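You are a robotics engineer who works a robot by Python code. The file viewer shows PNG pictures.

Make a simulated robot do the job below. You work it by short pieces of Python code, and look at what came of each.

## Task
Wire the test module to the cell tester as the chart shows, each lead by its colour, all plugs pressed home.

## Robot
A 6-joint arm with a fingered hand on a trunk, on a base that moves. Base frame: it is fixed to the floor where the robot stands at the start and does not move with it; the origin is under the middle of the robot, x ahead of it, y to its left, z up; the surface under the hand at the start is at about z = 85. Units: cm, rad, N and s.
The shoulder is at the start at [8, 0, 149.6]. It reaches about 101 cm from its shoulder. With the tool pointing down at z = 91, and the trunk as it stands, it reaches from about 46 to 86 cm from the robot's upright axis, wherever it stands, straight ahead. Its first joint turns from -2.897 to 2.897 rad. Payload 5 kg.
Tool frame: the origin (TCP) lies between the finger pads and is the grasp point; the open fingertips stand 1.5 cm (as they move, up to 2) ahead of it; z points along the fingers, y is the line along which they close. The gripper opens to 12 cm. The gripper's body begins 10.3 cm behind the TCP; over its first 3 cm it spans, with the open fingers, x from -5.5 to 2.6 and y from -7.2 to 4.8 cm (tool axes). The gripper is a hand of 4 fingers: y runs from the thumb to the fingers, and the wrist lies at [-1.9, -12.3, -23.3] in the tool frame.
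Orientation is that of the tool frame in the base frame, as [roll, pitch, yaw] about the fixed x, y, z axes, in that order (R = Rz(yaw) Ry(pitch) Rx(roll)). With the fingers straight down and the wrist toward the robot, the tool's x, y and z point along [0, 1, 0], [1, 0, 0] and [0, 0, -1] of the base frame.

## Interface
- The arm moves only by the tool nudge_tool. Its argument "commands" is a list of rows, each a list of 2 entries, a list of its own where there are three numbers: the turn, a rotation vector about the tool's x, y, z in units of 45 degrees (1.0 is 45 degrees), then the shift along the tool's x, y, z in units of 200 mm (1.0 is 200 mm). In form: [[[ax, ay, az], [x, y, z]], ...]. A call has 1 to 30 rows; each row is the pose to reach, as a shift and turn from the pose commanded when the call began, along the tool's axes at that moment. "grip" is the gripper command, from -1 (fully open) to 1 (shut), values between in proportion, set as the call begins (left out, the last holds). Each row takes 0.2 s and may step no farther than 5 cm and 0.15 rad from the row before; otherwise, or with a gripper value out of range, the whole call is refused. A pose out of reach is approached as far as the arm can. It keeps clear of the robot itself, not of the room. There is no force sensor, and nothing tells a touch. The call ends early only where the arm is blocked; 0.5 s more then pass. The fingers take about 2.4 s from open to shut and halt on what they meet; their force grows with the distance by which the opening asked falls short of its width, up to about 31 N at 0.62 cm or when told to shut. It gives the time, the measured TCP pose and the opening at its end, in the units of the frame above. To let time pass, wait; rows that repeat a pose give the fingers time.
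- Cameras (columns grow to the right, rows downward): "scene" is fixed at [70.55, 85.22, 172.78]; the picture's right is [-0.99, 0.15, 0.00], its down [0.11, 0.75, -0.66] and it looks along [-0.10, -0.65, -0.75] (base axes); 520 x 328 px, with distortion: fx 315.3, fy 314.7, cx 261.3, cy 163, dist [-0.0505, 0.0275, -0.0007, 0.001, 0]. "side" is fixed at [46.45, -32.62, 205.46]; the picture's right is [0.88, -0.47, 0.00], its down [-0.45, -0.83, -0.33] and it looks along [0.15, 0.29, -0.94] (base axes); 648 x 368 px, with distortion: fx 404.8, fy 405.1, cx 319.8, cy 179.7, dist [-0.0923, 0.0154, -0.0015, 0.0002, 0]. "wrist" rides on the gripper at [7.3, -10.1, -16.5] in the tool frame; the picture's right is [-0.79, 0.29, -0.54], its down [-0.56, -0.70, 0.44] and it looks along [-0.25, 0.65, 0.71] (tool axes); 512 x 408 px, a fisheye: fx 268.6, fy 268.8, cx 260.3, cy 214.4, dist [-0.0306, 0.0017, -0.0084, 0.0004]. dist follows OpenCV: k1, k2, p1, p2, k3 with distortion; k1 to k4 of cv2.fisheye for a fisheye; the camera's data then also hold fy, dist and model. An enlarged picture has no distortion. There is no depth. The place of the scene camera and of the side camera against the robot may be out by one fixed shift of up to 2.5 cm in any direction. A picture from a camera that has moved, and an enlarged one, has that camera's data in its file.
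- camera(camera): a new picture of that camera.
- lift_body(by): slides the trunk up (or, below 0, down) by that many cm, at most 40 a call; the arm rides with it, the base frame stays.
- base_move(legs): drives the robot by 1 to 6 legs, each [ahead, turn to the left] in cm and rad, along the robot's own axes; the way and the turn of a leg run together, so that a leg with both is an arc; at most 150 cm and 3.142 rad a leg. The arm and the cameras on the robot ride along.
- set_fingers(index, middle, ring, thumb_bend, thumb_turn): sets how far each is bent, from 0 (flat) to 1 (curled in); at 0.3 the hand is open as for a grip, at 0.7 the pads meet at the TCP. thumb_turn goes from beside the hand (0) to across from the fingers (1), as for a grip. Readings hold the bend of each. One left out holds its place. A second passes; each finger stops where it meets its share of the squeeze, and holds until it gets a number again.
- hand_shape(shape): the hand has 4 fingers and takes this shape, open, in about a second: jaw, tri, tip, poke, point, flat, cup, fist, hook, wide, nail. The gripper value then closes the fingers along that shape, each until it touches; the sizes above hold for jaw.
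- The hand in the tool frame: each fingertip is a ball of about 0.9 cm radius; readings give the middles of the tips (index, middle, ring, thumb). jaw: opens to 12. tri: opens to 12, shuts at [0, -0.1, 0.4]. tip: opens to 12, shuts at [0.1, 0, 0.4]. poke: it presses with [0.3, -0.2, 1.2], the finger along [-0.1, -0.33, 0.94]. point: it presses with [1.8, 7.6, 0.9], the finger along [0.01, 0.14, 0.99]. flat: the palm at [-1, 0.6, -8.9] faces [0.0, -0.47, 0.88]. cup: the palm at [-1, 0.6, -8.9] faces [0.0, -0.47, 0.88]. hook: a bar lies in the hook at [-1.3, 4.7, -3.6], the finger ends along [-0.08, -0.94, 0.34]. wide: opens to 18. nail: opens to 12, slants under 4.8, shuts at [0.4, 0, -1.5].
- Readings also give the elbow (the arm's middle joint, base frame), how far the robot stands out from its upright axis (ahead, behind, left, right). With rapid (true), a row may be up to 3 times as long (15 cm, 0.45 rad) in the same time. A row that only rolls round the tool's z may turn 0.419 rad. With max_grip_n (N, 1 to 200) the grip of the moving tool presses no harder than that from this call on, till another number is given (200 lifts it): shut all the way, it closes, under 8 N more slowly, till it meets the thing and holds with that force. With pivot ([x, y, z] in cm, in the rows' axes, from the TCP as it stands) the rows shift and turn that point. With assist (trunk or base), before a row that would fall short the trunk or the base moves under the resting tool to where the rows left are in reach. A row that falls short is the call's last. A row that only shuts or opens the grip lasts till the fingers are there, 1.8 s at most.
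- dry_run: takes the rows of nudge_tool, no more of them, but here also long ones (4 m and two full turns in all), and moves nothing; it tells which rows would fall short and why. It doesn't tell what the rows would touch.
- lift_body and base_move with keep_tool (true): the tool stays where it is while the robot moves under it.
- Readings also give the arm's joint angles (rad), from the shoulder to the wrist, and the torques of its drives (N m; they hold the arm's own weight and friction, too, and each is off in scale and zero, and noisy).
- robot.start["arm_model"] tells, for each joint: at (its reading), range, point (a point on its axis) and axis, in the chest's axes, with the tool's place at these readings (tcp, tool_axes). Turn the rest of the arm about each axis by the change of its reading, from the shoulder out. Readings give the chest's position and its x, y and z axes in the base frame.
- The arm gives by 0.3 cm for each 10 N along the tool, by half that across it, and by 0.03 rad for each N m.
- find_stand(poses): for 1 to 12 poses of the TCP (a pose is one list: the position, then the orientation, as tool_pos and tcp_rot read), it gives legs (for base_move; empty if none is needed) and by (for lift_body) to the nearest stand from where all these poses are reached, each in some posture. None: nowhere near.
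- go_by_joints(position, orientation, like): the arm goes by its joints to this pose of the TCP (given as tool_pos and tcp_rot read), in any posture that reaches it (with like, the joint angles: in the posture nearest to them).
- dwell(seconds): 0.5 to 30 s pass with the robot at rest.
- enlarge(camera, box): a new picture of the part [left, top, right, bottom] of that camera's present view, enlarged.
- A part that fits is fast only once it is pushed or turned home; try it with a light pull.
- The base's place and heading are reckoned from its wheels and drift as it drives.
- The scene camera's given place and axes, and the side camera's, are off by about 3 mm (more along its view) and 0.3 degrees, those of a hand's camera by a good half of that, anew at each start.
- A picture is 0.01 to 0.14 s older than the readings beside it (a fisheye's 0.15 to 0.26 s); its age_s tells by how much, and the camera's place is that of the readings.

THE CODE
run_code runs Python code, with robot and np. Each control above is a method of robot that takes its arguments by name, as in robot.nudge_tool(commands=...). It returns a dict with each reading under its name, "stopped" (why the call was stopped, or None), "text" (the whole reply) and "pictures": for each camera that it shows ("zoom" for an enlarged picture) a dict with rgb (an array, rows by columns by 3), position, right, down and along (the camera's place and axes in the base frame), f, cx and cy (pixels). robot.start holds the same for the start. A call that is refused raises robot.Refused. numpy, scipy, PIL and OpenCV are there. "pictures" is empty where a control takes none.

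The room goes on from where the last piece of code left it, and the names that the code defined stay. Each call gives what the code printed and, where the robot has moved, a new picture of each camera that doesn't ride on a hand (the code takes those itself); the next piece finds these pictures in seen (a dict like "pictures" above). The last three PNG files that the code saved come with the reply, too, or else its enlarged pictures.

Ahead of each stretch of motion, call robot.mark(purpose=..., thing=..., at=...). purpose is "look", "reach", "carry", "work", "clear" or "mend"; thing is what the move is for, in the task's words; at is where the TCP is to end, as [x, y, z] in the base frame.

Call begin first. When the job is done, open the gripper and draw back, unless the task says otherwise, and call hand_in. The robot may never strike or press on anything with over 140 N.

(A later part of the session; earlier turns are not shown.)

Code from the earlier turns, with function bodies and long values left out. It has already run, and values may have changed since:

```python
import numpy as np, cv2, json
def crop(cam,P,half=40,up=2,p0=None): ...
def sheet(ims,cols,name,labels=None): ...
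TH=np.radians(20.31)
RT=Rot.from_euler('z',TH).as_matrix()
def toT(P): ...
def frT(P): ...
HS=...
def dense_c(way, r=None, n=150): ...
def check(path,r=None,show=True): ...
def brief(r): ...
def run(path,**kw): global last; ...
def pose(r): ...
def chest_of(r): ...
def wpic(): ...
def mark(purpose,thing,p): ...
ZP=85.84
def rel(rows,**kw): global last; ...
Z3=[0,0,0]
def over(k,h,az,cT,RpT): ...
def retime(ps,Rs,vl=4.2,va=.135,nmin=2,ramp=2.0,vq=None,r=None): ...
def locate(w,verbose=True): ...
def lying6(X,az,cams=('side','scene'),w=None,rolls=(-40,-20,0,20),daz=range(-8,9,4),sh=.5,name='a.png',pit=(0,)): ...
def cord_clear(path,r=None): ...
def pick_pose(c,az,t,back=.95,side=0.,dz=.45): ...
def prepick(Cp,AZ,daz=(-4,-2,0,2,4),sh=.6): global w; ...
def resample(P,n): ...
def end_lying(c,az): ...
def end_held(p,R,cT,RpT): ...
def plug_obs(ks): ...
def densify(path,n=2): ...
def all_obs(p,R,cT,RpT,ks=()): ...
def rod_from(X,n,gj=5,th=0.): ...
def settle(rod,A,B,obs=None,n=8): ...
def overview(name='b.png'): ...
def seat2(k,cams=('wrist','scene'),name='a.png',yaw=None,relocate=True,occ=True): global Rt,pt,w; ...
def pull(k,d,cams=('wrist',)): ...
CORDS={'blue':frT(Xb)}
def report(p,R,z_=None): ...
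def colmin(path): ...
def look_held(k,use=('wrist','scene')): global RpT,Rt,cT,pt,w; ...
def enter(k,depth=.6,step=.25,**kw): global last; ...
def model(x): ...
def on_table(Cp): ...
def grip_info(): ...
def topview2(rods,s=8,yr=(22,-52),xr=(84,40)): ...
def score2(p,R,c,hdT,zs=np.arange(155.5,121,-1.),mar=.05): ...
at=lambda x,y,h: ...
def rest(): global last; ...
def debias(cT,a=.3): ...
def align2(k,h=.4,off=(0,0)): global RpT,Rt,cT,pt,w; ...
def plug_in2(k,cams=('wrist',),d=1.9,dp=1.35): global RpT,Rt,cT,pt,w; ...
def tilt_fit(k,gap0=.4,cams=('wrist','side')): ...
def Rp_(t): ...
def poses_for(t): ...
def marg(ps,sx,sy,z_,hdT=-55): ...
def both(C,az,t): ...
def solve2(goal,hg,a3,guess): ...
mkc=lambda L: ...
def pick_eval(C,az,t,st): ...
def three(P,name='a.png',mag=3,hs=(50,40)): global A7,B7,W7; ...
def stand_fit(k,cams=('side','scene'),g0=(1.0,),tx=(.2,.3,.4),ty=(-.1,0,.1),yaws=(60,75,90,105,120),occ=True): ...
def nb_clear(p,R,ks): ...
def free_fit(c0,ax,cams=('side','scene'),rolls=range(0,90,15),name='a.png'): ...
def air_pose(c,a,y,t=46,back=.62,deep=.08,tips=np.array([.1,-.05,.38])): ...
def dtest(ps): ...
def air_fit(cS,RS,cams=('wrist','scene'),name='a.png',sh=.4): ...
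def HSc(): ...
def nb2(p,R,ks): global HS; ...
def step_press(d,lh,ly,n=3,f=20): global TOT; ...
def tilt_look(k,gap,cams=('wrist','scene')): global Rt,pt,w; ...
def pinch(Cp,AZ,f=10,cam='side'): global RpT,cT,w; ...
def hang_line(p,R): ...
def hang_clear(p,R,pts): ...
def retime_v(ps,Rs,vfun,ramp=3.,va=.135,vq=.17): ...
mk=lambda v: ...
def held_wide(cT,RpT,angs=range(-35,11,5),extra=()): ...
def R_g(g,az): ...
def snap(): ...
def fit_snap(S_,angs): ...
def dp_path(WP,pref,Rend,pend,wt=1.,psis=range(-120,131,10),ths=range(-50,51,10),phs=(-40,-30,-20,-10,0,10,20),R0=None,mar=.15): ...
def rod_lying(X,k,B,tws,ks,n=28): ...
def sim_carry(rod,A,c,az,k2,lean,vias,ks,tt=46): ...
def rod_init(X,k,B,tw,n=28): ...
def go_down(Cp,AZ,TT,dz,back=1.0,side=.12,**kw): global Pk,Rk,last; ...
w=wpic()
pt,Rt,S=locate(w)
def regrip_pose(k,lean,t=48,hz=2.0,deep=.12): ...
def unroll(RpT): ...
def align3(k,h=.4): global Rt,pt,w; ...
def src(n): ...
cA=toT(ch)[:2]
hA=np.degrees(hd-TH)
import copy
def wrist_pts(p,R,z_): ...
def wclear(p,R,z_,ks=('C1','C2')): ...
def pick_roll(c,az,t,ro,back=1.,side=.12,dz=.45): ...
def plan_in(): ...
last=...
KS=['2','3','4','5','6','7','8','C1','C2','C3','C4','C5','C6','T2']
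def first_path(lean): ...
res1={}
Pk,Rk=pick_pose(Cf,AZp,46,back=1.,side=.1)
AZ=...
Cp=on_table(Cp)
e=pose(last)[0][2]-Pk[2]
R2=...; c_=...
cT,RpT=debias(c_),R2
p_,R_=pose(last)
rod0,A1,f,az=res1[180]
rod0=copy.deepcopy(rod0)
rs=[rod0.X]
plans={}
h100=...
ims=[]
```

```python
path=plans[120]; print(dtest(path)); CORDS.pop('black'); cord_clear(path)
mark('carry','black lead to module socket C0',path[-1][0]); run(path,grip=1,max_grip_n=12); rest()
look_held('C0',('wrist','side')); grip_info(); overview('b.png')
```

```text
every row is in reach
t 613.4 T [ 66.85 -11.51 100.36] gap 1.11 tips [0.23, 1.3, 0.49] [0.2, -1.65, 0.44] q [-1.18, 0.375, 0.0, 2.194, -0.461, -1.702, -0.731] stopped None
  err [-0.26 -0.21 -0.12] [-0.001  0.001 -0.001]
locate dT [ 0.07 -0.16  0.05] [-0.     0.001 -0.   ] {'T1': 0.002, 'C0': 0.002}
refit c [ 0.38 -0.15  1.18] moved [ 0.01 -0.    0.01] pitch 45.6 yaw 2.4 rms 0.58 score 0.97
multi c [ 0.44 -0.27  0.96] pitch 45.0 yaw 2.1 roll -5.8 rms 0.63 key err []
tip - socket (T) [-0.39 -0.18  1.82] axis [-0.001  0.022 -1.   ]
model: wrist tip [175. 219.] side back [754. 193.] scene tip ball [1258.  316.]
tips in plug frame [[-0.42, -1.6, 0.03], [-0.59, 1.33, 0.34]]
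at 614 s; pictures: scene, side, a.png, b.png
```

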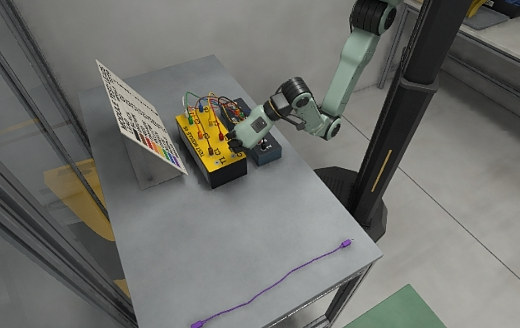

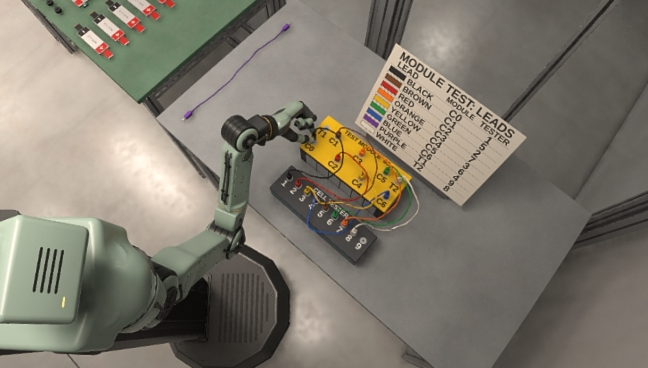

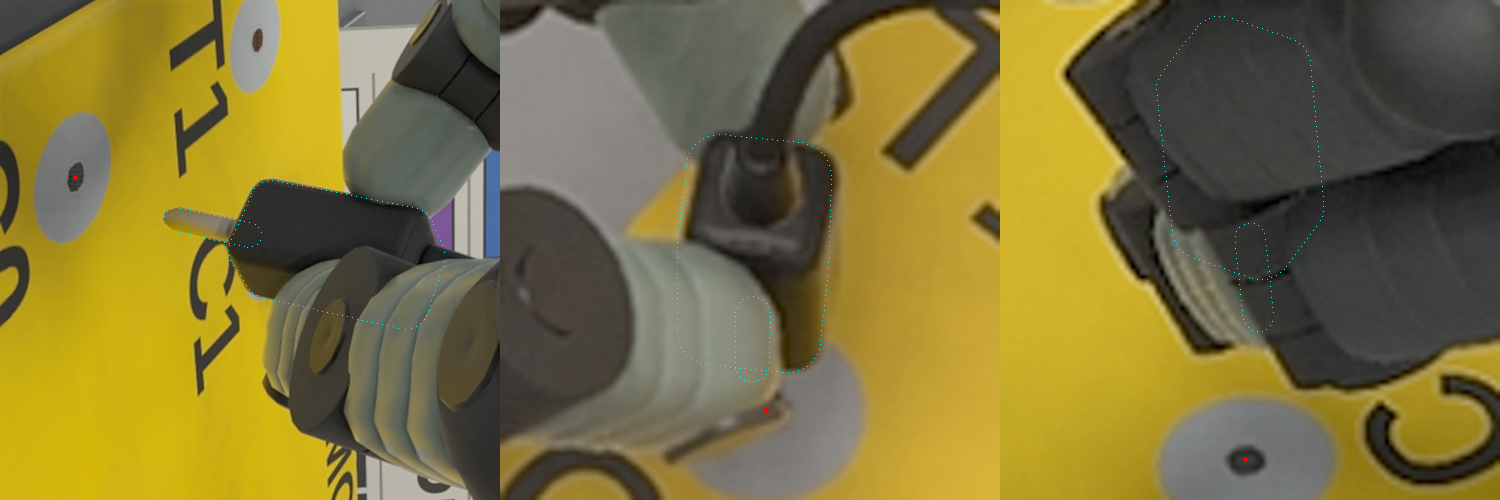

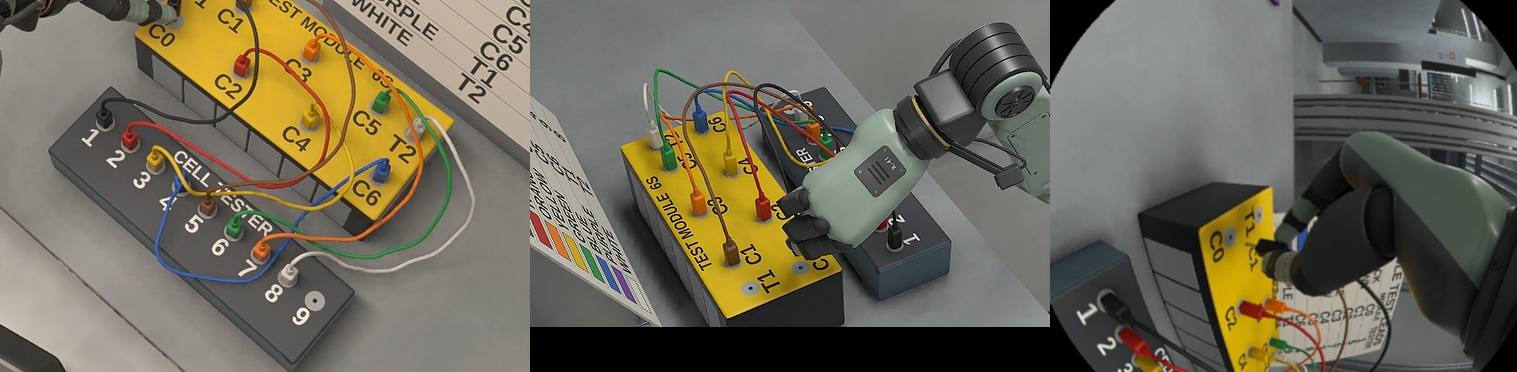

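```python
align3('C0')
```

```text
t 615.1 T [ 67.36 -11.07  98.97] gap 1.11 tips [0.23, 1.3, 0.49] [0.2, -1.65, 0.44] q [-1.19, 0.347, 0.0, 2.166, -0.478, -1.648, -0.723] stopped None
  tq [0.33, 17.3, -0.63, 8.31, -0.17, 1.64, 0.23]
locate dT [-0.06 -0.32 -0.03] [-0.001  0.001 -0.   ] {'T1': 0.002, 'C0': 0.002}
tip - socket (T) [ 0.01 -0.03  0.37] axis [ 0.005 -0.004 -1.   ]
model: wrist tip [175. 219.] side back [752. 195.] scene tip ball [1260.  316.]
tip - socket [ 0.01 -0.03  0.37] axis [ 0.005 -0.004 -1.   ]
[[0.23, 1.3, 0.49], [0.2, -1.65, 0.44]]
at 616 s; pictures: scene, side, a.png, b.png
```

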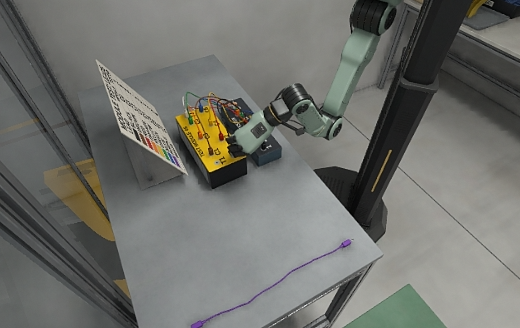

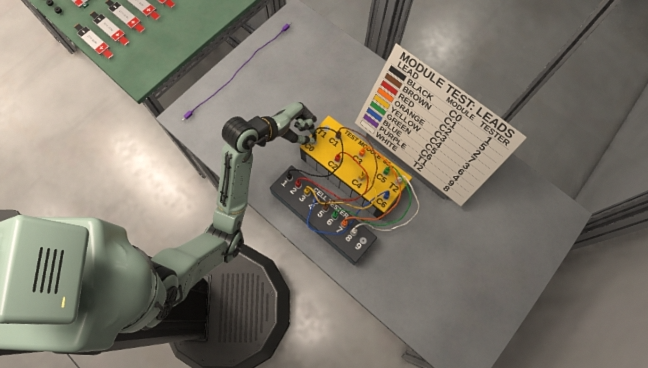

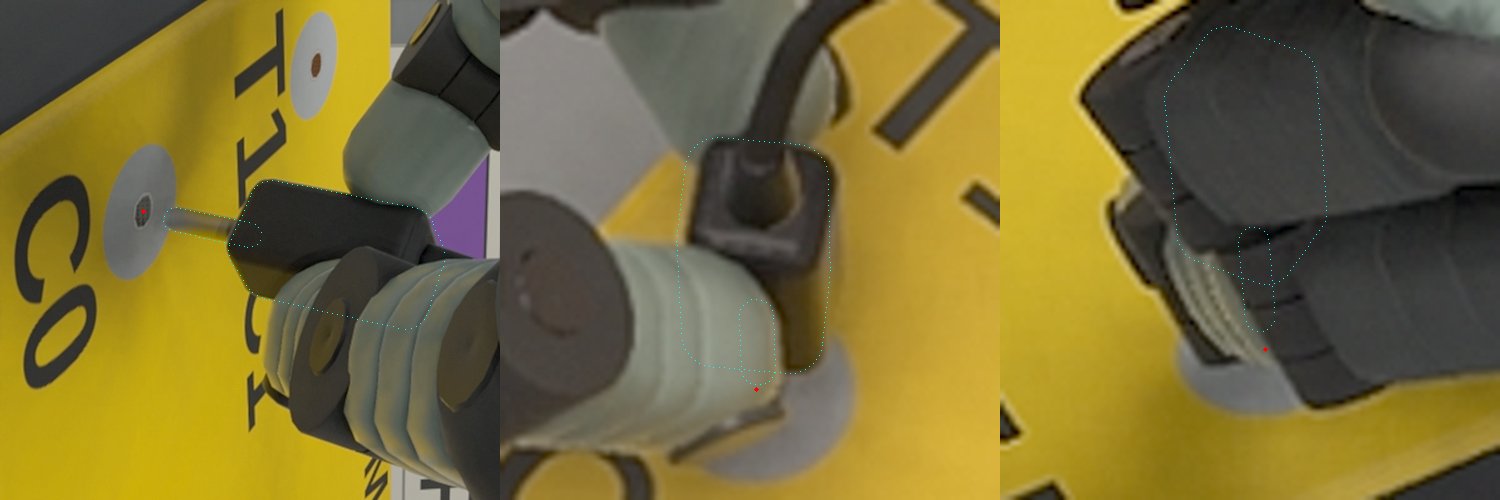

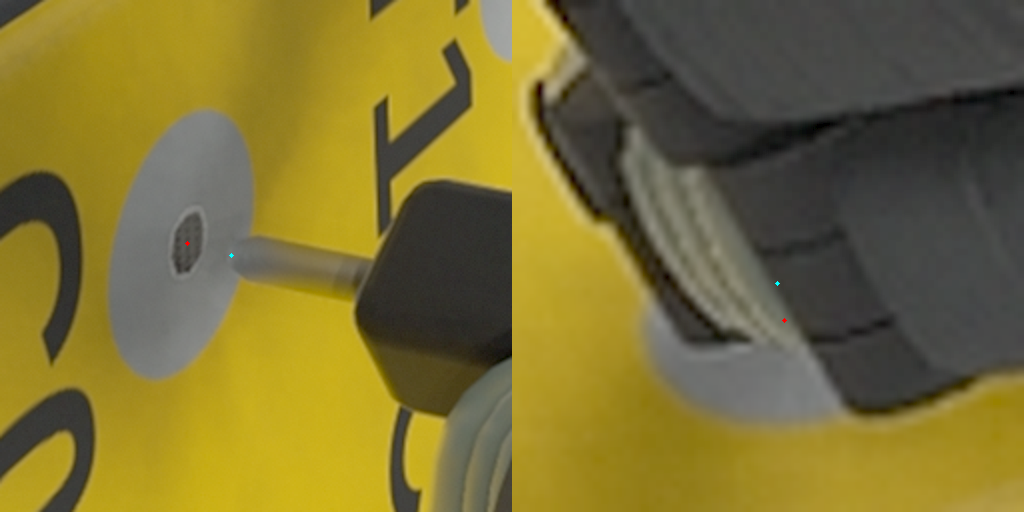

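```python
enter('C0',.7); TOT=np.zeros(3); step_press(.45,-.12,-.12,f=14); tilt_look('C0',.65,('wrist','side'))
```

```text
t 617.2 T [ 67.36 -11.13  98.04] gap 1.11 tips [0.29, 1.41, 0.49] [0.17, -1.41, 0.29] q [-1.189, 0.335, 0.0, 2.154, -0.473, -1.632, -0.71] stopped None
t 618.2 T [ 67.28 -11.14  97.61] gap 1.17 tips [0.32, 1.35, 0.48] [0.17, -1.41, 0.29] q [-1.187, 0.326, 0.0, 2.152, -0.469, -1.62, -0.707] stopped None
  tq [1.07, 13.8, -0.78, 5.92, 0.06, 0.44, 0.26]
[0.9, 14.07, -0.73, 6.2, -0.03, 0.48, 0.27] [[0.32, 1.35, 0.48], [0.17, -1.41, 0.29]]
gap 0.59 yaw 32 top leans (x,y) 0.024 0.000 shift [-0.01  0.  ] rms 0.46
tip - socket [-0.08  0.02 -0.81] axis [ 0.001  0.003 -1.   ]
at 619 s; pictures: scene, side, a.png, b.png
```

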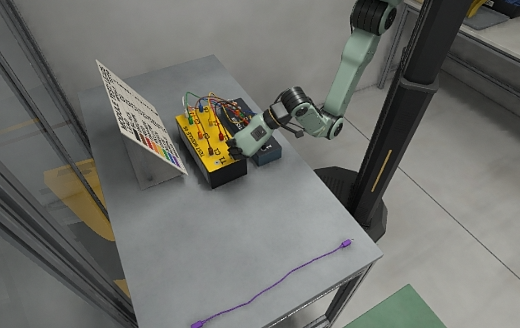

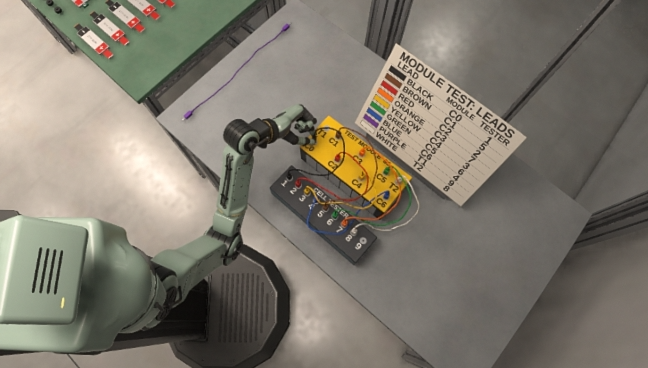

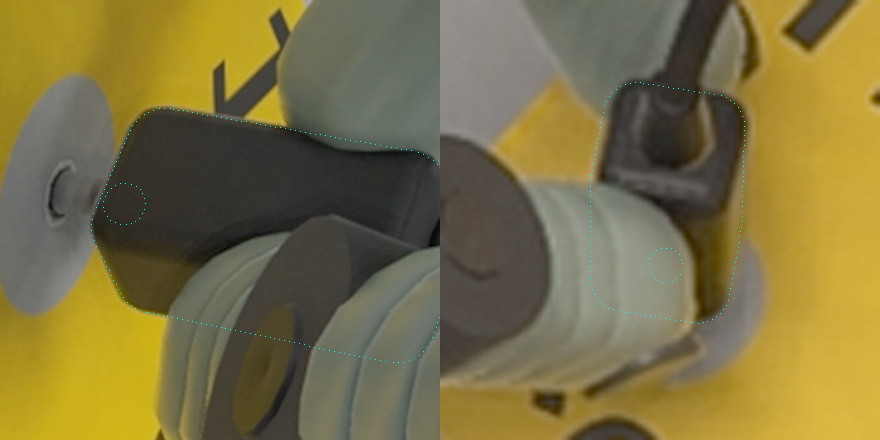

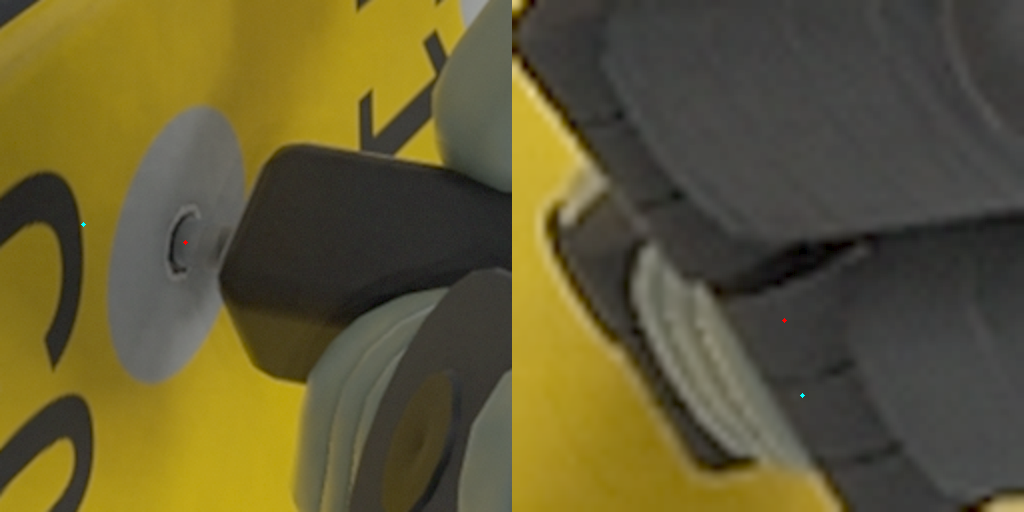

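```python
step_press(1.4,-.17,-.15,n=5,f=17); g=seat2('C0',('wrist',))
if g[0]<.08:
    PRESSED=TOT; pull('C0',1.3,('wrist',))
```

```text
t 620.1 T [ 67.24 -11.27  96.91] gap 1.18 tips [0.19, 1.33, 0.33] [0.15, -1.35, 0.33] q [-1.187, 0.305, 0.0, 2.149, -0.469, -1.588, -0.693] stopped None
  tq [1.92, 6.77, -0.69, 1.47, 0.48, -1.66, 0.43]
[2.27, 7.57, -0.65, 1.79, 0.25, -1.31, 0.38] [[0.19, 1.33, 0.33], [-0.01, -1.32, 0.38]]
seat C0 wrist gap -0.03 yaw 26 rms 0.88 score 0.66
t 621.8 T [ 67.3  -11.16  97.14] gap 1.18 tips [0.19, 1.33, 0.33] [0.28, -1.51, 0.3] q [-1.187, 0.321, 0.0, 2.145, -0.469, -1.616, -0.702] stopped None
  tq [0.95, 20.58, -0.72, 10.02, -0.65, 2.78, 0.02]
seat C0 wrist gap -0.10 yaw 32 rms 0.61 score 0.54
at 622 s; pictures: scene, side, a.png
```

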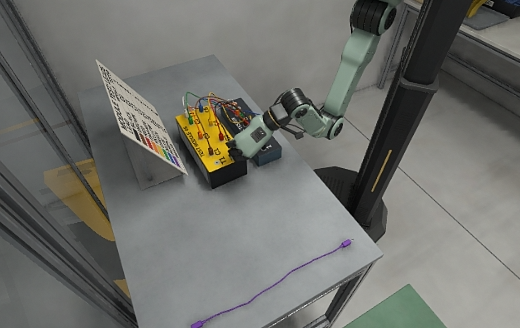

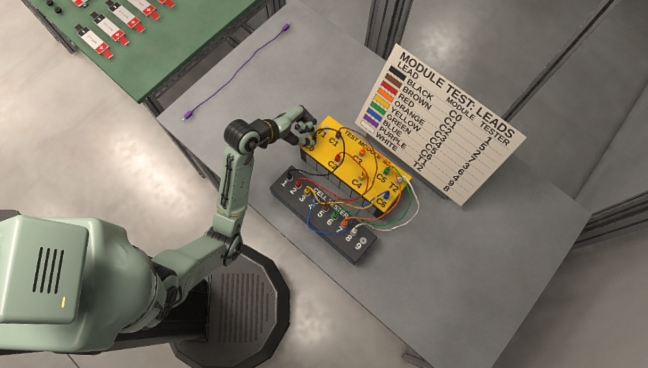

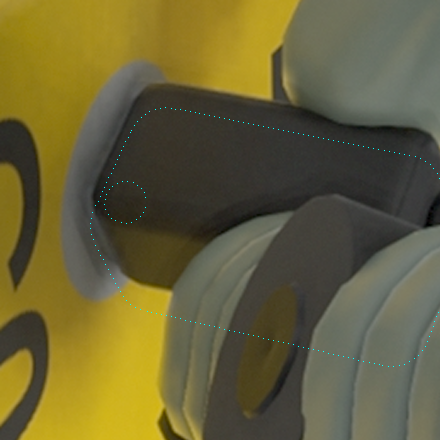

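```python
print(toT(pt-pose(last)[0]))
p_,R_=pose(last); pt,Rt=p_+frT([-.06,-.32,-.03]),R_; w=wpic(); print(seat2('C0',('wrist','side'),relocate=False,name='b.png'))
xp=lying6(frT([49.6,29.4,ZP]),181,name='a.png'); Cpu=xp[:3].copy(); Cpu[2]=ZP; Apu=np.degrees(xp[3]-TH)%360
print(chest_of(last)[0][2])
for t in (42,44,46,47):
    v=pick_pose(Cpu,Apu,t,back=1.); print(t,score2(*v,cA,hA),report(*v)[:75],report(v[0]+[0,0,3],v[1])[:60])
```

```text
[0. 0. 0.]
seat C0 wrist gap 0.03 yaw 53 rms 0.87 score 0.92
seat C0 side gap -0.30 yaw 33 rms 0.72 score 0.97
[np.float64(0.027146908993497115), np.float64(-0.3044853282190977)]
  T [49.59 29.37 85.87] az 180.5 pitch 0.9 roll 0.7 rms 0.46 sc 0.86
  T [49.59 29.37 85.87] az 180.5 pitch 0.9 roll 0.8 rms 0.47 sc 0.86
  T [49.6  29.37 85.87] az 180.5 pitch 0.7 roll -59.2 rms 0.63 sc 0.83
128.81
42 121-135 q [-1.4   0.81  0.    0.83  0.94 -1.76 -0.63] m 0.25 col 8.9 {'table': 0.7, q [-1.4   0.81  0.    0.92  0.95 -1.81 -0.56] m 0.20 col 8.9
44 121-133 q [-1.39  0.83  0.    0.77  0.95 -1.75 -0.64] m 0.25 col 8.9 {'table': 0.7, q [-1.39  0.83  0.    0.87  0.97 -1.81 -0.56] m 0.20 col 8.9
46 121-132 q [-1.39  0.86  0.    0.71  0.97 -1.75 -0.65] m 0.25 col 9.0 {'table': 0.7, q [-1.39  0.85  0.    0.81  0.99 -1.8  -0.57] m 0.20 col 9.0
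47 121-131 q [-1.39  0.87  0.    0.67  0.98 -1.75 -0.66] m 0.21 col 9.1 {'table': 0.7, q [-1.39  0.86  0.    0.78  1.   -1.8  -0.58] m 0.21 col 9.0
at 622 s; pictures: b.png, a.png
```

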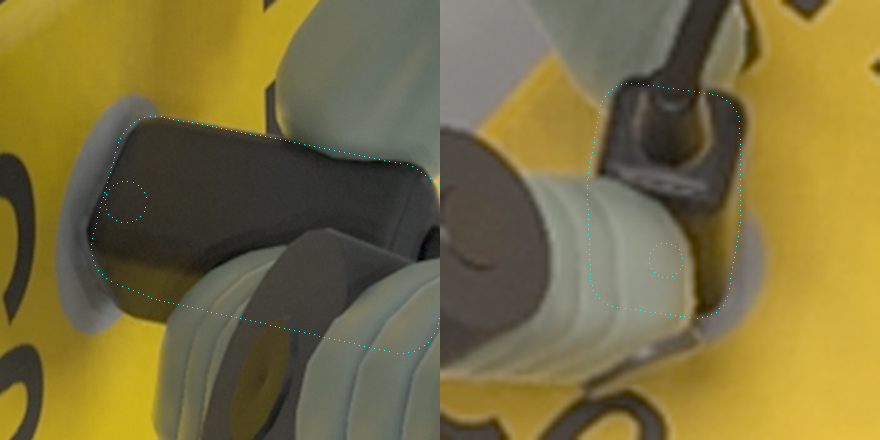

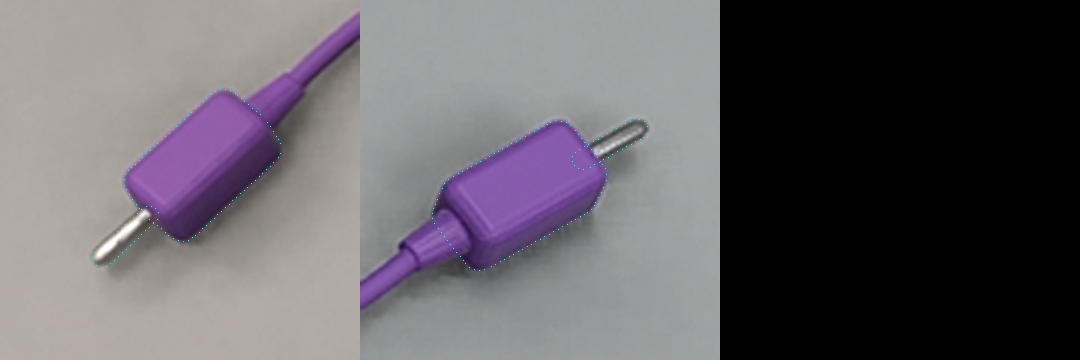

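```python
CORDS['black']=resample(np.array([(67.2,-11.9,98.7),(68,-12.7,101.5),(70,-15.5,104),(71,-20,103.5),(68.5,-24,101),(63,-23,99),(58.5,-18.5,99.5),(55.6,-14.3,98.3),(54.8,-13.05,94.9)]),30)[0]@RT.T
p_,R_=pose(last); Pk,Rk=pick_pose(Cpu,Apu,46,back=1.,side=.1); pre=Pk-Rk[:,2]*1.6+[0,0,1.2]; pa=Pk+frT((2.2,-.6,6))
V=dp_path([(62,2,102),(56,17,98)],[(48,-25),(75,18)],Rk,pa,psis=range(10,121,10))
ps,Rs=dense_c([(p_-R_[:,2]*2.6+[0,0,.1],R_)]+V+[(pa,Rk),(pre,Rk)],n=300); path=retime(ps,Rs,vl=4.2,va=.148,vq=.22,ramp=2.5); m=check(path); cord_clear(path); print(colmin(path),dtest(path))
```

```text
(62, 2, 102) (50, -20, -10) [-1.13  0.41  0.    2.29  0.21 -1.84 -0.58]
   (56, 17, 98) (70, 20, -10) [-1.18  0.52  0.    1.84  0.83 -1.83 -0.28]
rows 20 joint margin 0.09 at 8 max dq 0.21 {'table': 3.0, 'mod': 2.4, 'tes': 8.9, 'chart': 16.4, 'arm': 5.6} q end [-1.38  0.9   0.    0.69  0.97 -1.77 -0.64]
  cord black [1, 2, 4, 7, 9, 12, 12, 11, 11, 10, 9, 9, 9, 10, 11, 12, 14, 14, 14, 14]
9.0 every row is in reach
at 622 s; pictures: scene, side
```

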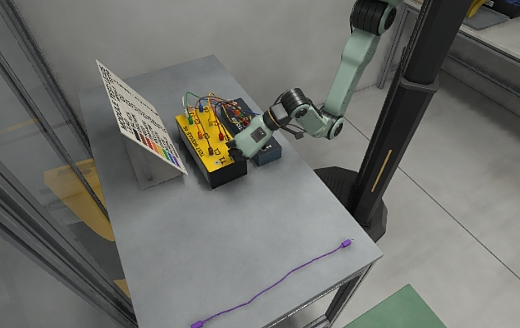

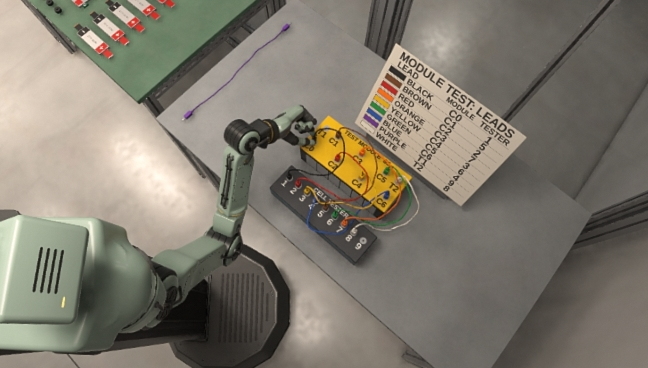

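```python
mark('clear','black lead, plug in C0',path[2][0]); run([(p_-[0,0,.12],R_)]*2,grip=.55,max_grip_n=8)
mark('reach','purple lead, near plug',Pk); run(path); rest(); print(last['joint torques'])
Cp,AZ=prepick(Cpu,Apu,daz=range(-6,7,2),sh=.9); print(toT(on_table(Cp)),toT(Cpu))
seat2('C0',('scene','side'),name='b.png',yaw=TH+np.radians(33),relocate=False,occ=False); seat2('1',('scene','side'),name='c.png',yaw=TH+np.radians(93),relocate=False,occ=False)
```

```text
t 622.6 T [ 67.4  -11.26  97.38] gap 1.55 tips [0.2, 1.46, 0.57] [0.19, -1.85, 0.43] q [-1.187, 0.323, 0.0, 2.147, -0.471, -1.614, -0.702] stopped None
  err [ 0.1  -0.1   0.36] [ 0.    -0.    -0.002]
t 627.0 T [51.77 29.74 88.46] gap 2.8 tips [0.04, 2.15, 0.48] [-0.05, -2.42, 0.37] q [-1.382, 0.904, 0.0, 0.681, 0.974, -1.765, -0.641] stopped None
  err [ 0.03  0.25 -0.14] [ 0.002  0.002 -0.   ]
[0.1, 27.85, -0.71, 9.56, 2.07, -0.24, 0.13]
lying T [49.85 29.41 85.73] az 180.0 rms 0.51 score 0.79
[49.902 29.361 85.84 ] [49.59  29.369 85.84 ]
seat C0 scene gap 0.03 yaw 30 rms 0.72 score 0.96
seat C0 side gap 0.09 yaw 36 rms 0.83 score 0.97
seat 1 scene gap -0.03 yaw 88 rms 0.43 score 0.98
seat 1 side gap 0.07 yaw 90 rms 0.63 score 0.93
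at 628 s; pictures: scene, side, a.png, b.png, c.png
```

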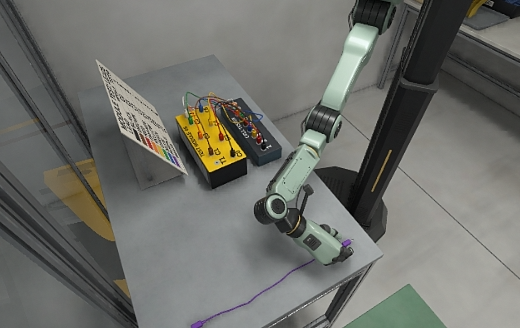

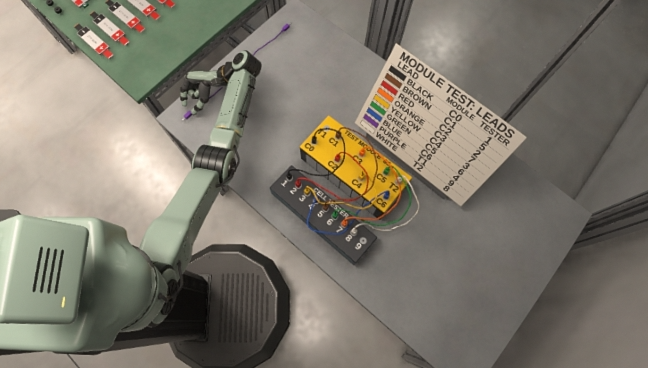

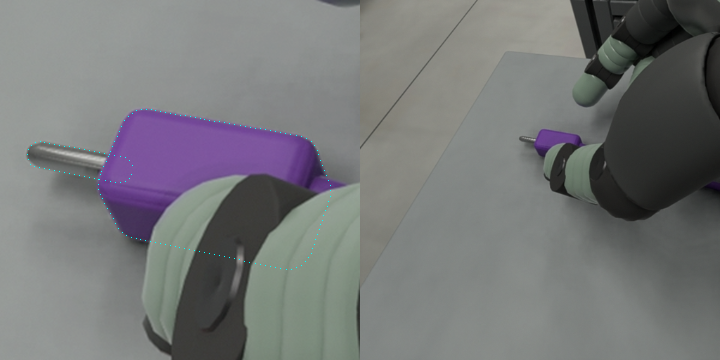

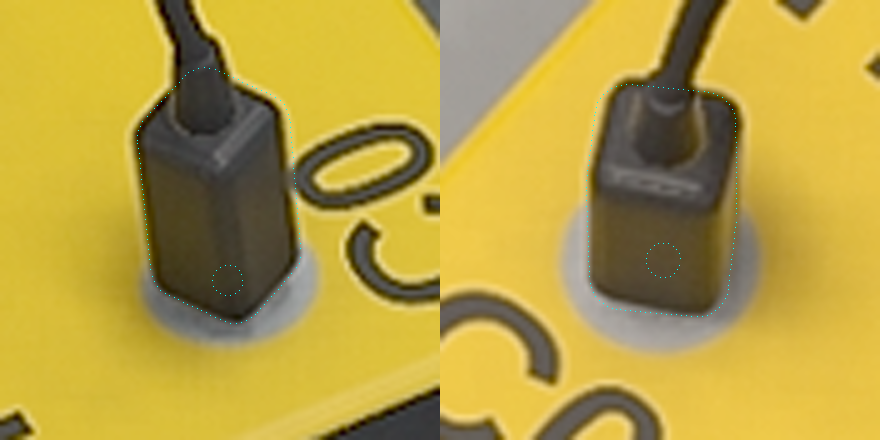

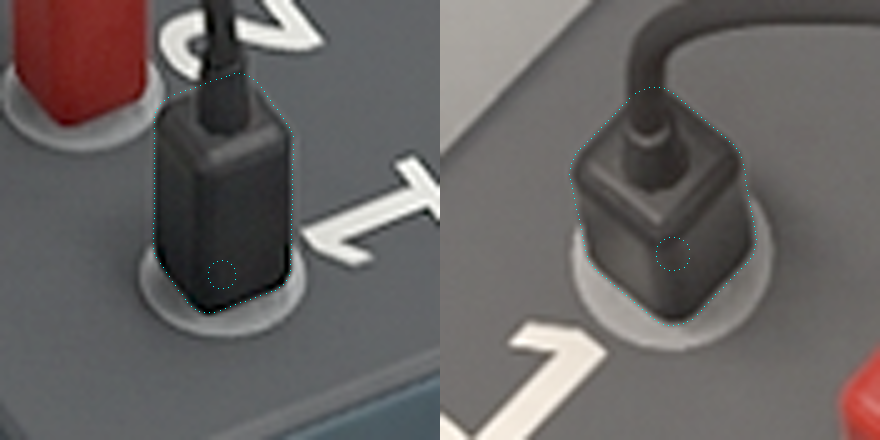

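```python
Cp=on_table(Cp); go_down(Cp,AZ,46,.44,back=.95,side=.05); e=pose(last)[0][2]-Pk[2]; print(e)
if e<.25:
    p_,R_=pose(last); rel([(Z3,R_.T@np.array([0,0,max(0,e-.12)]))]*2,grip=1,max_grip_n=10); rest(); brief(last); print(last['joint torques'])
    S1=snap(); c_,R2,im=fit_snap(S1,(40,48)); q=crop('side',p_,64,4); sheet([im,q['rgb'][:510,:510]],2,'a.png')
```

```text
t 628.5 T [50.83 29.3  86.46] gap 2.8 tips [0.04, 2.15, 0.48] [0.1, -2.34, 0.32] q [-1.384, 0.855, 0.0, 0.719, 0.972, -1.749, -0.644] stopped None
  err [-0.02 -0.11  0.18] [-0.001 -0.    -0.002]
  tq [-0.06, 25.52, -0.65, 8.74, 1.61, -0.11, -0.01]
0.1799999999999926
t 630.4 T [50.83 29.32 86.48] gap 1.16 tips [0.15, 1.45, 0.48] [0.15, -1.47, 0.33] q [-1.384, 0.855, 0.0, 0.717, 0.972, -1.749, -0.644] stopped None
  tq [0.31, 27.08, -0.76, 9.02, 1.74, -0.2, -0.02]
t 630.9 T [50.83 29.32 86.48] gap 1.16 tips [0.15, 1.45, 0.48] [0.15, -1.47, 0.33] q [-1.384, 0.855, 0.0, 0.717, 0.972, -1.749, -0.644] stopped None
[0.39, 26.99, -0.8, 8.77, 1.69, -0.17, 0.0]
t 630.9 [0.19 0.01 1.36] pitch 46.3 yaw -1.5 roll 0.7 rms 0.61 sc 0.73 tips [[-0.6, -1.56, 0.36], [-0.63, 1.36, 0.43]]
at 631 s; pictures: scene, side, a.png
```

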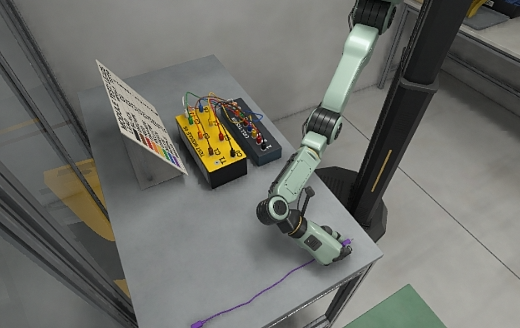

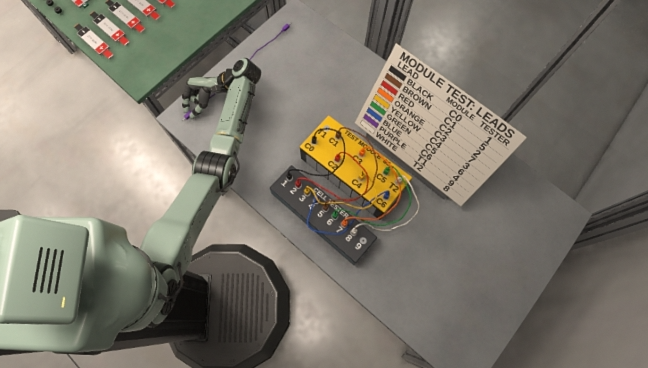

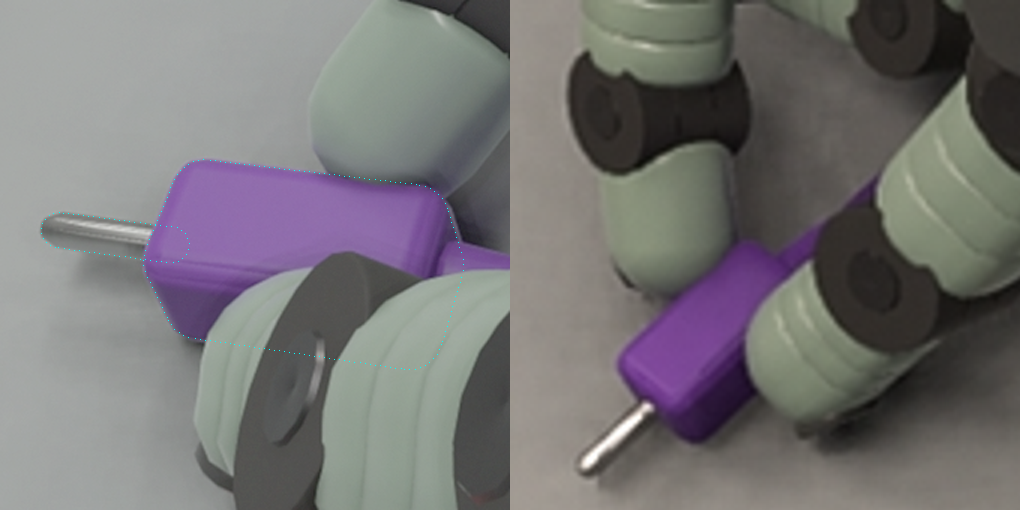

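```python
cT,RpT=debias(c_),R2; p_,R_=pose(last); KS2=KS+['1','C0']; resP={}; ims=[]
def purple_path(lean):
    pe,Re=over('T1',1.8,lean,cT,RpT); pa=pe+frT((-.8,1.8,3.2)); d=lean-120
    V=dp_path([(54,19,94),(63,3,102)],[(80+d*.2,18),(50+d*.7,-25)],Re,pa,psis=range(-10,111,10))
    ps,Rs=dense_c([(p_+frT((0,-.3,2.)),R_)]+V+[(pa,Re),(pe,Re)],n=300); return retime(ps,Rs,vl=3.4,va=.14,vq=.2,ramp=2.5)
for lean in (105,120,135):
    v=over('T1',-1.4,lean,cT,RpT); print(lean,report(*v),nb2(*v,['C0','C1']))
    path=purple_path(lean); check(path); ps_=[(p_,R_)]+path+[v]
    A=end_held(p_,R_,cT,RpT); B=end_lying((97.8,29.8),0); X=np.linspace(A[0],B[0],29); X[:,2]=85.35; X[:,1]+=1.*np.sin(np.linspace(0,2*np.pi,29))
    rod=rod_from(X,28); f=np.array([97.8,29.8]); az=0.
    for p,R in densify(ps_,2):
        A=end_held(p,R,cT,RpT); H=A[0][2]-ZP; Le=np.sqrt((45.3-4*max(A[1][2],0))**2-H*H); v_=f-A[0][:2]
        if np.linalg.norm(v_)>Le:
            st=np.linalg.norm(v_)-Le; f=A[0][:2]+v_/np.linalg.norm(v_)*Le; az+=min(1,st/3)*(np.degrees(np.arctan2(v_[1],v_[0]))-az)
        rod.step(A,end_lying(f,az),all_obs(p,R,cT,RpT,KS2),outer=1)
    X1=rod.X.copy(); settle(rod,A,end_lying(f,az),plug_obs(KS2),n=6); resP[lean]=(rod,A,f,az,path); print(lean,f,az,np.degrees(rod.th))
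    im=topview2([X1,rod.X],xr=(100,50),yr=(32,-28)); O=toT(HS[:,:3]@R.T+p)
    for P,r_ in zip(O,HS[:,3]): cv2.circle(im,(int((32-P[1])*8),int((100-P[0])*8)),int(r_*8),(0,120,200),1)
    ims.append(im)
sheet(ims,3,'a.png')
for P,az in (((91,20),45),((91,20),60),((93,23),45),((89,19),50),((88,17),60)):
    print(P,az,score2(*pick_pose(frT([*P,ZP]),az,46,back=1.),cA,hA))
```

```text
105 q [-1.21  0.47  0.    1.87 -0.67 -1.56 -0.42] m 0.44 col 9.6 {'table': 11.6, 'mod': 1.9, 'tes': 12.8, 'chart': 10.7, 'arm': 5.4}{'blue': 19.5, 'white': 26.0, 'green': 21.5, 'orange': 12.6, 'brown': 4.2, 'red': 9.1, 'yellow': 17.2, 'black': 2.0} {'C0': 1.95, 'C1': 3.13}
   (54, 19, 94) (80, 20, -10) [-1.22  0.51  0.    1.73  0.87 -1.82 -0.45]
   (63, 3, 102) (40, -20, -10) [-1.23  0.43  0.    2.26 -0.   -1.81 -0.46]
rows 22 joint margin 0.11 at 11 max dq 0.19 {'table': 1.5, 'mod': 5.1, 'tes': 14.8, 'chart': 12.0, 'arm': 5.3} q end [-1.21  0.52  0.    1.9  -0.67 -1.62 -0.47]
105 [89.032 22.527] 54.30773653839354 60.514641783296504
120 q [-1.13  0.39  0.    2.   -0.41 -1.49 -0.65] m 0.52 col 9.7 {'table': 11.6, 'mod': 1.9, 'tes': 12.4, 'chart': 11.3, 'arm': 5.2}{'blue': 18.7, 'white': 25.5, 'green': 21.1, 'orange': 12.2, 'brown': 3.8, 'red': 8.6, 'yellow': 16.2, 'black': 0.9} {'C0': 1.18, 'C1': 2.77}
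   (54, 19, 94) (80, 20, -10) [-1.22  0.51  0.    1.73  0.87 -1.82 -0.45]
   (63, 3, 102) (50, -20, -10) [-1.15  0.43  0.    2.25  0.2  -1.82 -0.57]
rows 21 joint margin 0.11 at 10 max dq 0.19 {'table': 1.5, 'mod': 5.1, 'tes': 14.7, 'chart': 12.7, 'arm': 5.3} q end [-1.13  0.45  0.    2.03 -0.41 -1.57 -0.69]
120 [89.104 22.477] 54.61004428714892 51.482310484921136
135 q [-1.03  0.35  0.    2.08 -0.11 -1.46 -0.9 ] m 0.49 col 10.0 {'table': 11.6, 'mod': 2.0, 'tes': 11.8, 'chart': 12.0, 'arm': 5.3}{'blue': 17.3, 'white': 25.1, 'green': 20.6, 'orange': 11.7, 'brown': 3.3, 'red': 7.9, 'yellow': 14.2, 'black': -0.1} {'C0': 0.48, 'C1': 2.4}
   (54, 19, 94) (80, 20, -10) [-1.22  0.51  0.    1.73  0.87 -1.82 -0.45]
   (63, 3, 102) (60, -20, -10) [-1.08  0.45  0.    2.22  0.39 -1.83 -0.69]
rows 20 joint margin 0.11 at 10 max dq 0.20 {'table': 1.5, 'mod': 5.2, 'tes': 14.6, 'chart': 13.3, 'arm': 5.3} q end [-1.03  0.41  0.    2.11 -0.11 -1.54 -0.91]
135 [89.177 22.427] 54.938809434628794 42.65532759550481
(91, 20) 45 121-134
(91, 20) 60 121-135
(93, 23) 45 121-127
(89, 19) 50 122-139
(88, 17) 60 124-142
at 631 s; pictures: a.png
```

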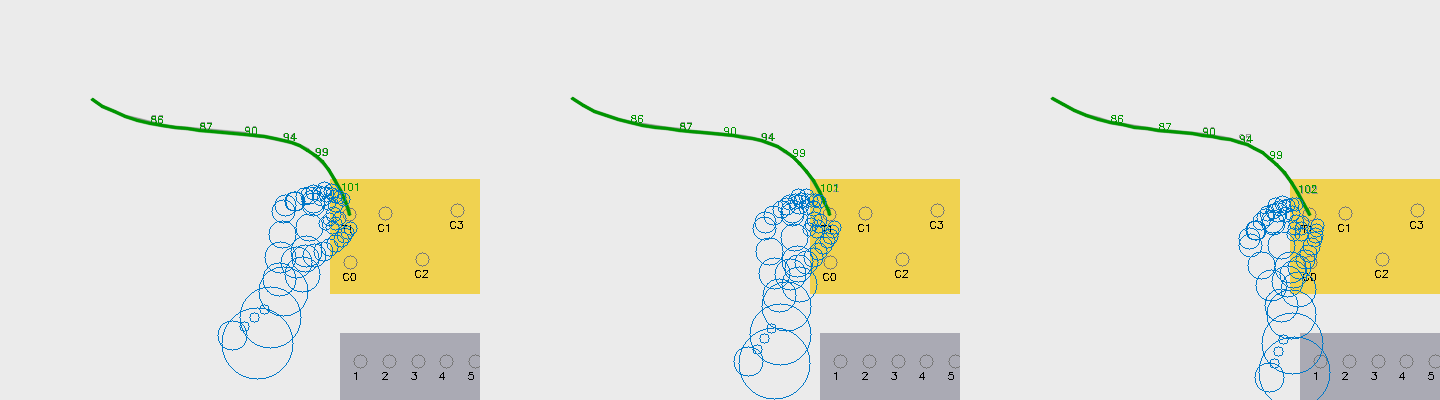

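```python
path=purple_path(115); m=check(path); cord_clear(path); t_=dtest(path); print(t_,colmin(path))
if m>.05 and t_.startswith('every'):
    mark('carry','purple lead to module socket T1',path[-1][0]); run(path,grip=1,max_grip_n=12); rest()
    look_held('T1',('wrist','side')); grip_info(); overview('b.png')
```

```text
(54, 19, 94) (80, 20, -10) [-1.22  0.51  0.    1.73  0.87 -1.82 -0.45]
   (63, 3, 102) (50, -20, -10) [-1.15  0.43  0.    2.25  0.2  -1.82 -0.57]
rows 21 joint margin 0.11 at 10 max dq 0.19 {'table': 1.5, 'mod': 5.1, 'tes': 14.7, 'chart': 12.4, 'arm': 5.2} q end [-1.16  0.47  0.    1.99 -0.5  -1.58 -0.61]
  cord black [14, 14, 13, 13, 11, 10, 9, 9, 10, 10, 11, 12, 12, 12, 9, 7, 5, 3, 2, 2, 2]
every row is in reach 9.0
t 635.6 T [ 73.08 -11.19  99.87] gap 1.03 tips [0.15, 1.45, 0.48] [0.19, -1.49, 0.2] q [-1.161, 0.463, 0.0, 1.993, -0.499, -1.574, -0.609] stopped None
  err [-0.01 -0.06 -0.52] [ 0.001 -0.001  0.001]
locate dT [ 0.01 -0.24  0.24] [-0. -0. -0.] {'T1': 0.001}
refit c [ 0.34 -0.18  1.16] moved [ 0.05 -0.05  0.05] pitch 46.2 yaw -1.6 rms 0.55 score 0.92
multi c [ 0.36 -0.22  1.07] pitch 45.1 yaw -2.0 roll 1.1 rms 0.52 key err []
tip - socket (T) [-0.15 -0.19  1.54] axis [-0.014  0.016 -1.   ]
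model: wrist tip [170. 227.] side back [759. 191.] scene tip ball [1266.  315.]
tips in plug frame [[-0.62, -1.65, 0.3], [-0.69, 1.3, 0.47]]
at 636 s; pictures: scene, side, a.png, b.png
```

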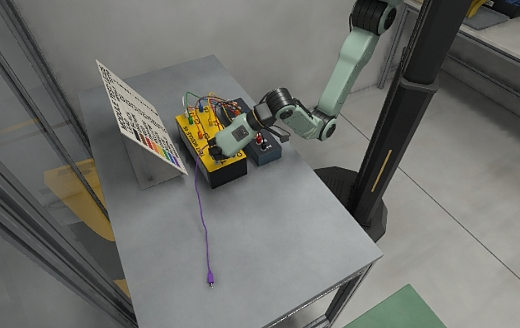

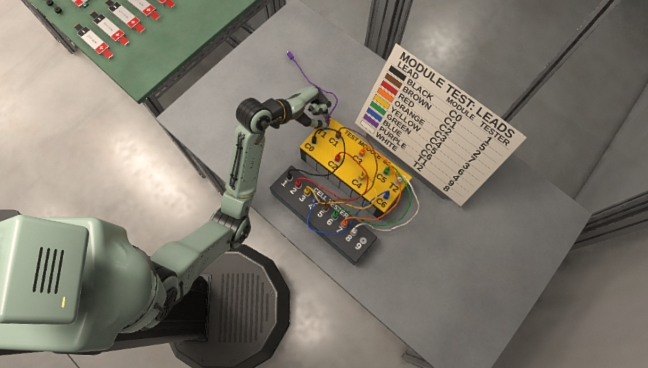

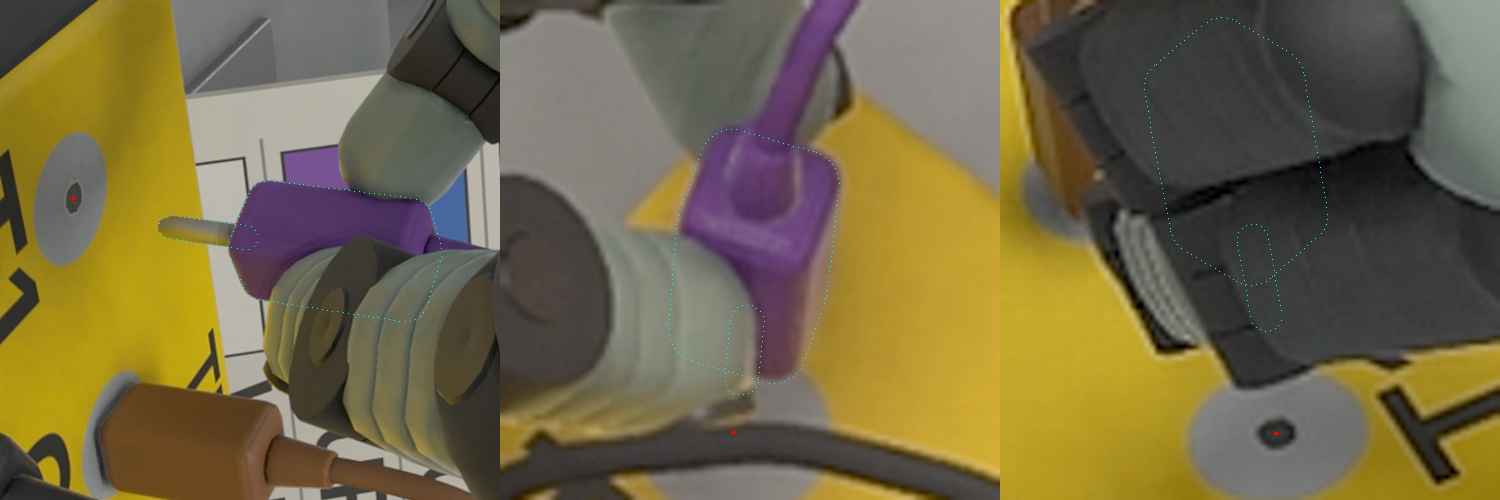

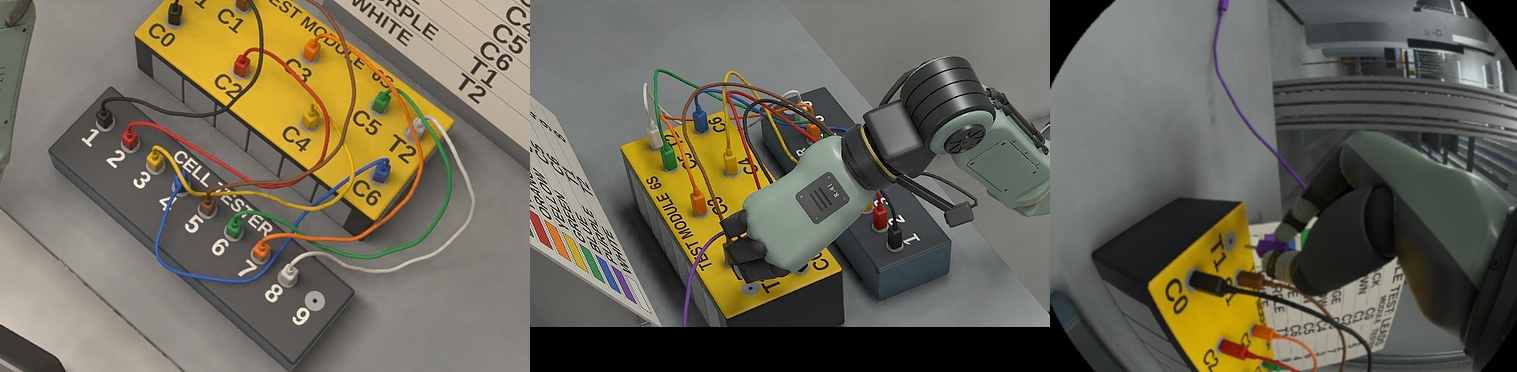

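```python
align3('T1')
```

```text
t 637.0 T [ 73.22 -10.78  98.95] gap 1.04 tips [0.15, 1.45, 0.48] [0.19, -1.49, 0.2] q [-1.173, 0.438, 0.0, 1.977, -0.522, -1.529, -0.592] stopped None
  tq [0.25, 20.46, -0.66, 9.51, -0.47, 1.74, 0.24]
locate dT [-0.06 -0.24  0.17] [-0. -0. -0.] {'T1': 0.001}
tip - socket (T) [-0.03  0.1   0.53] axis [ 0.001  0.002 -1.   ]
model: wrist tip [170. 227.] side back [760. 189.] scene tip ball [1266.  318.]
tip - socket [-0.03  0.1   0.53] axis [ 0.001  0.002 -1.   ]
[[0.15, 1.45, 0.48], [0.19, -1.49, 0.2]]
at 637 s; pictures: scene, side, a.png, b.png
```

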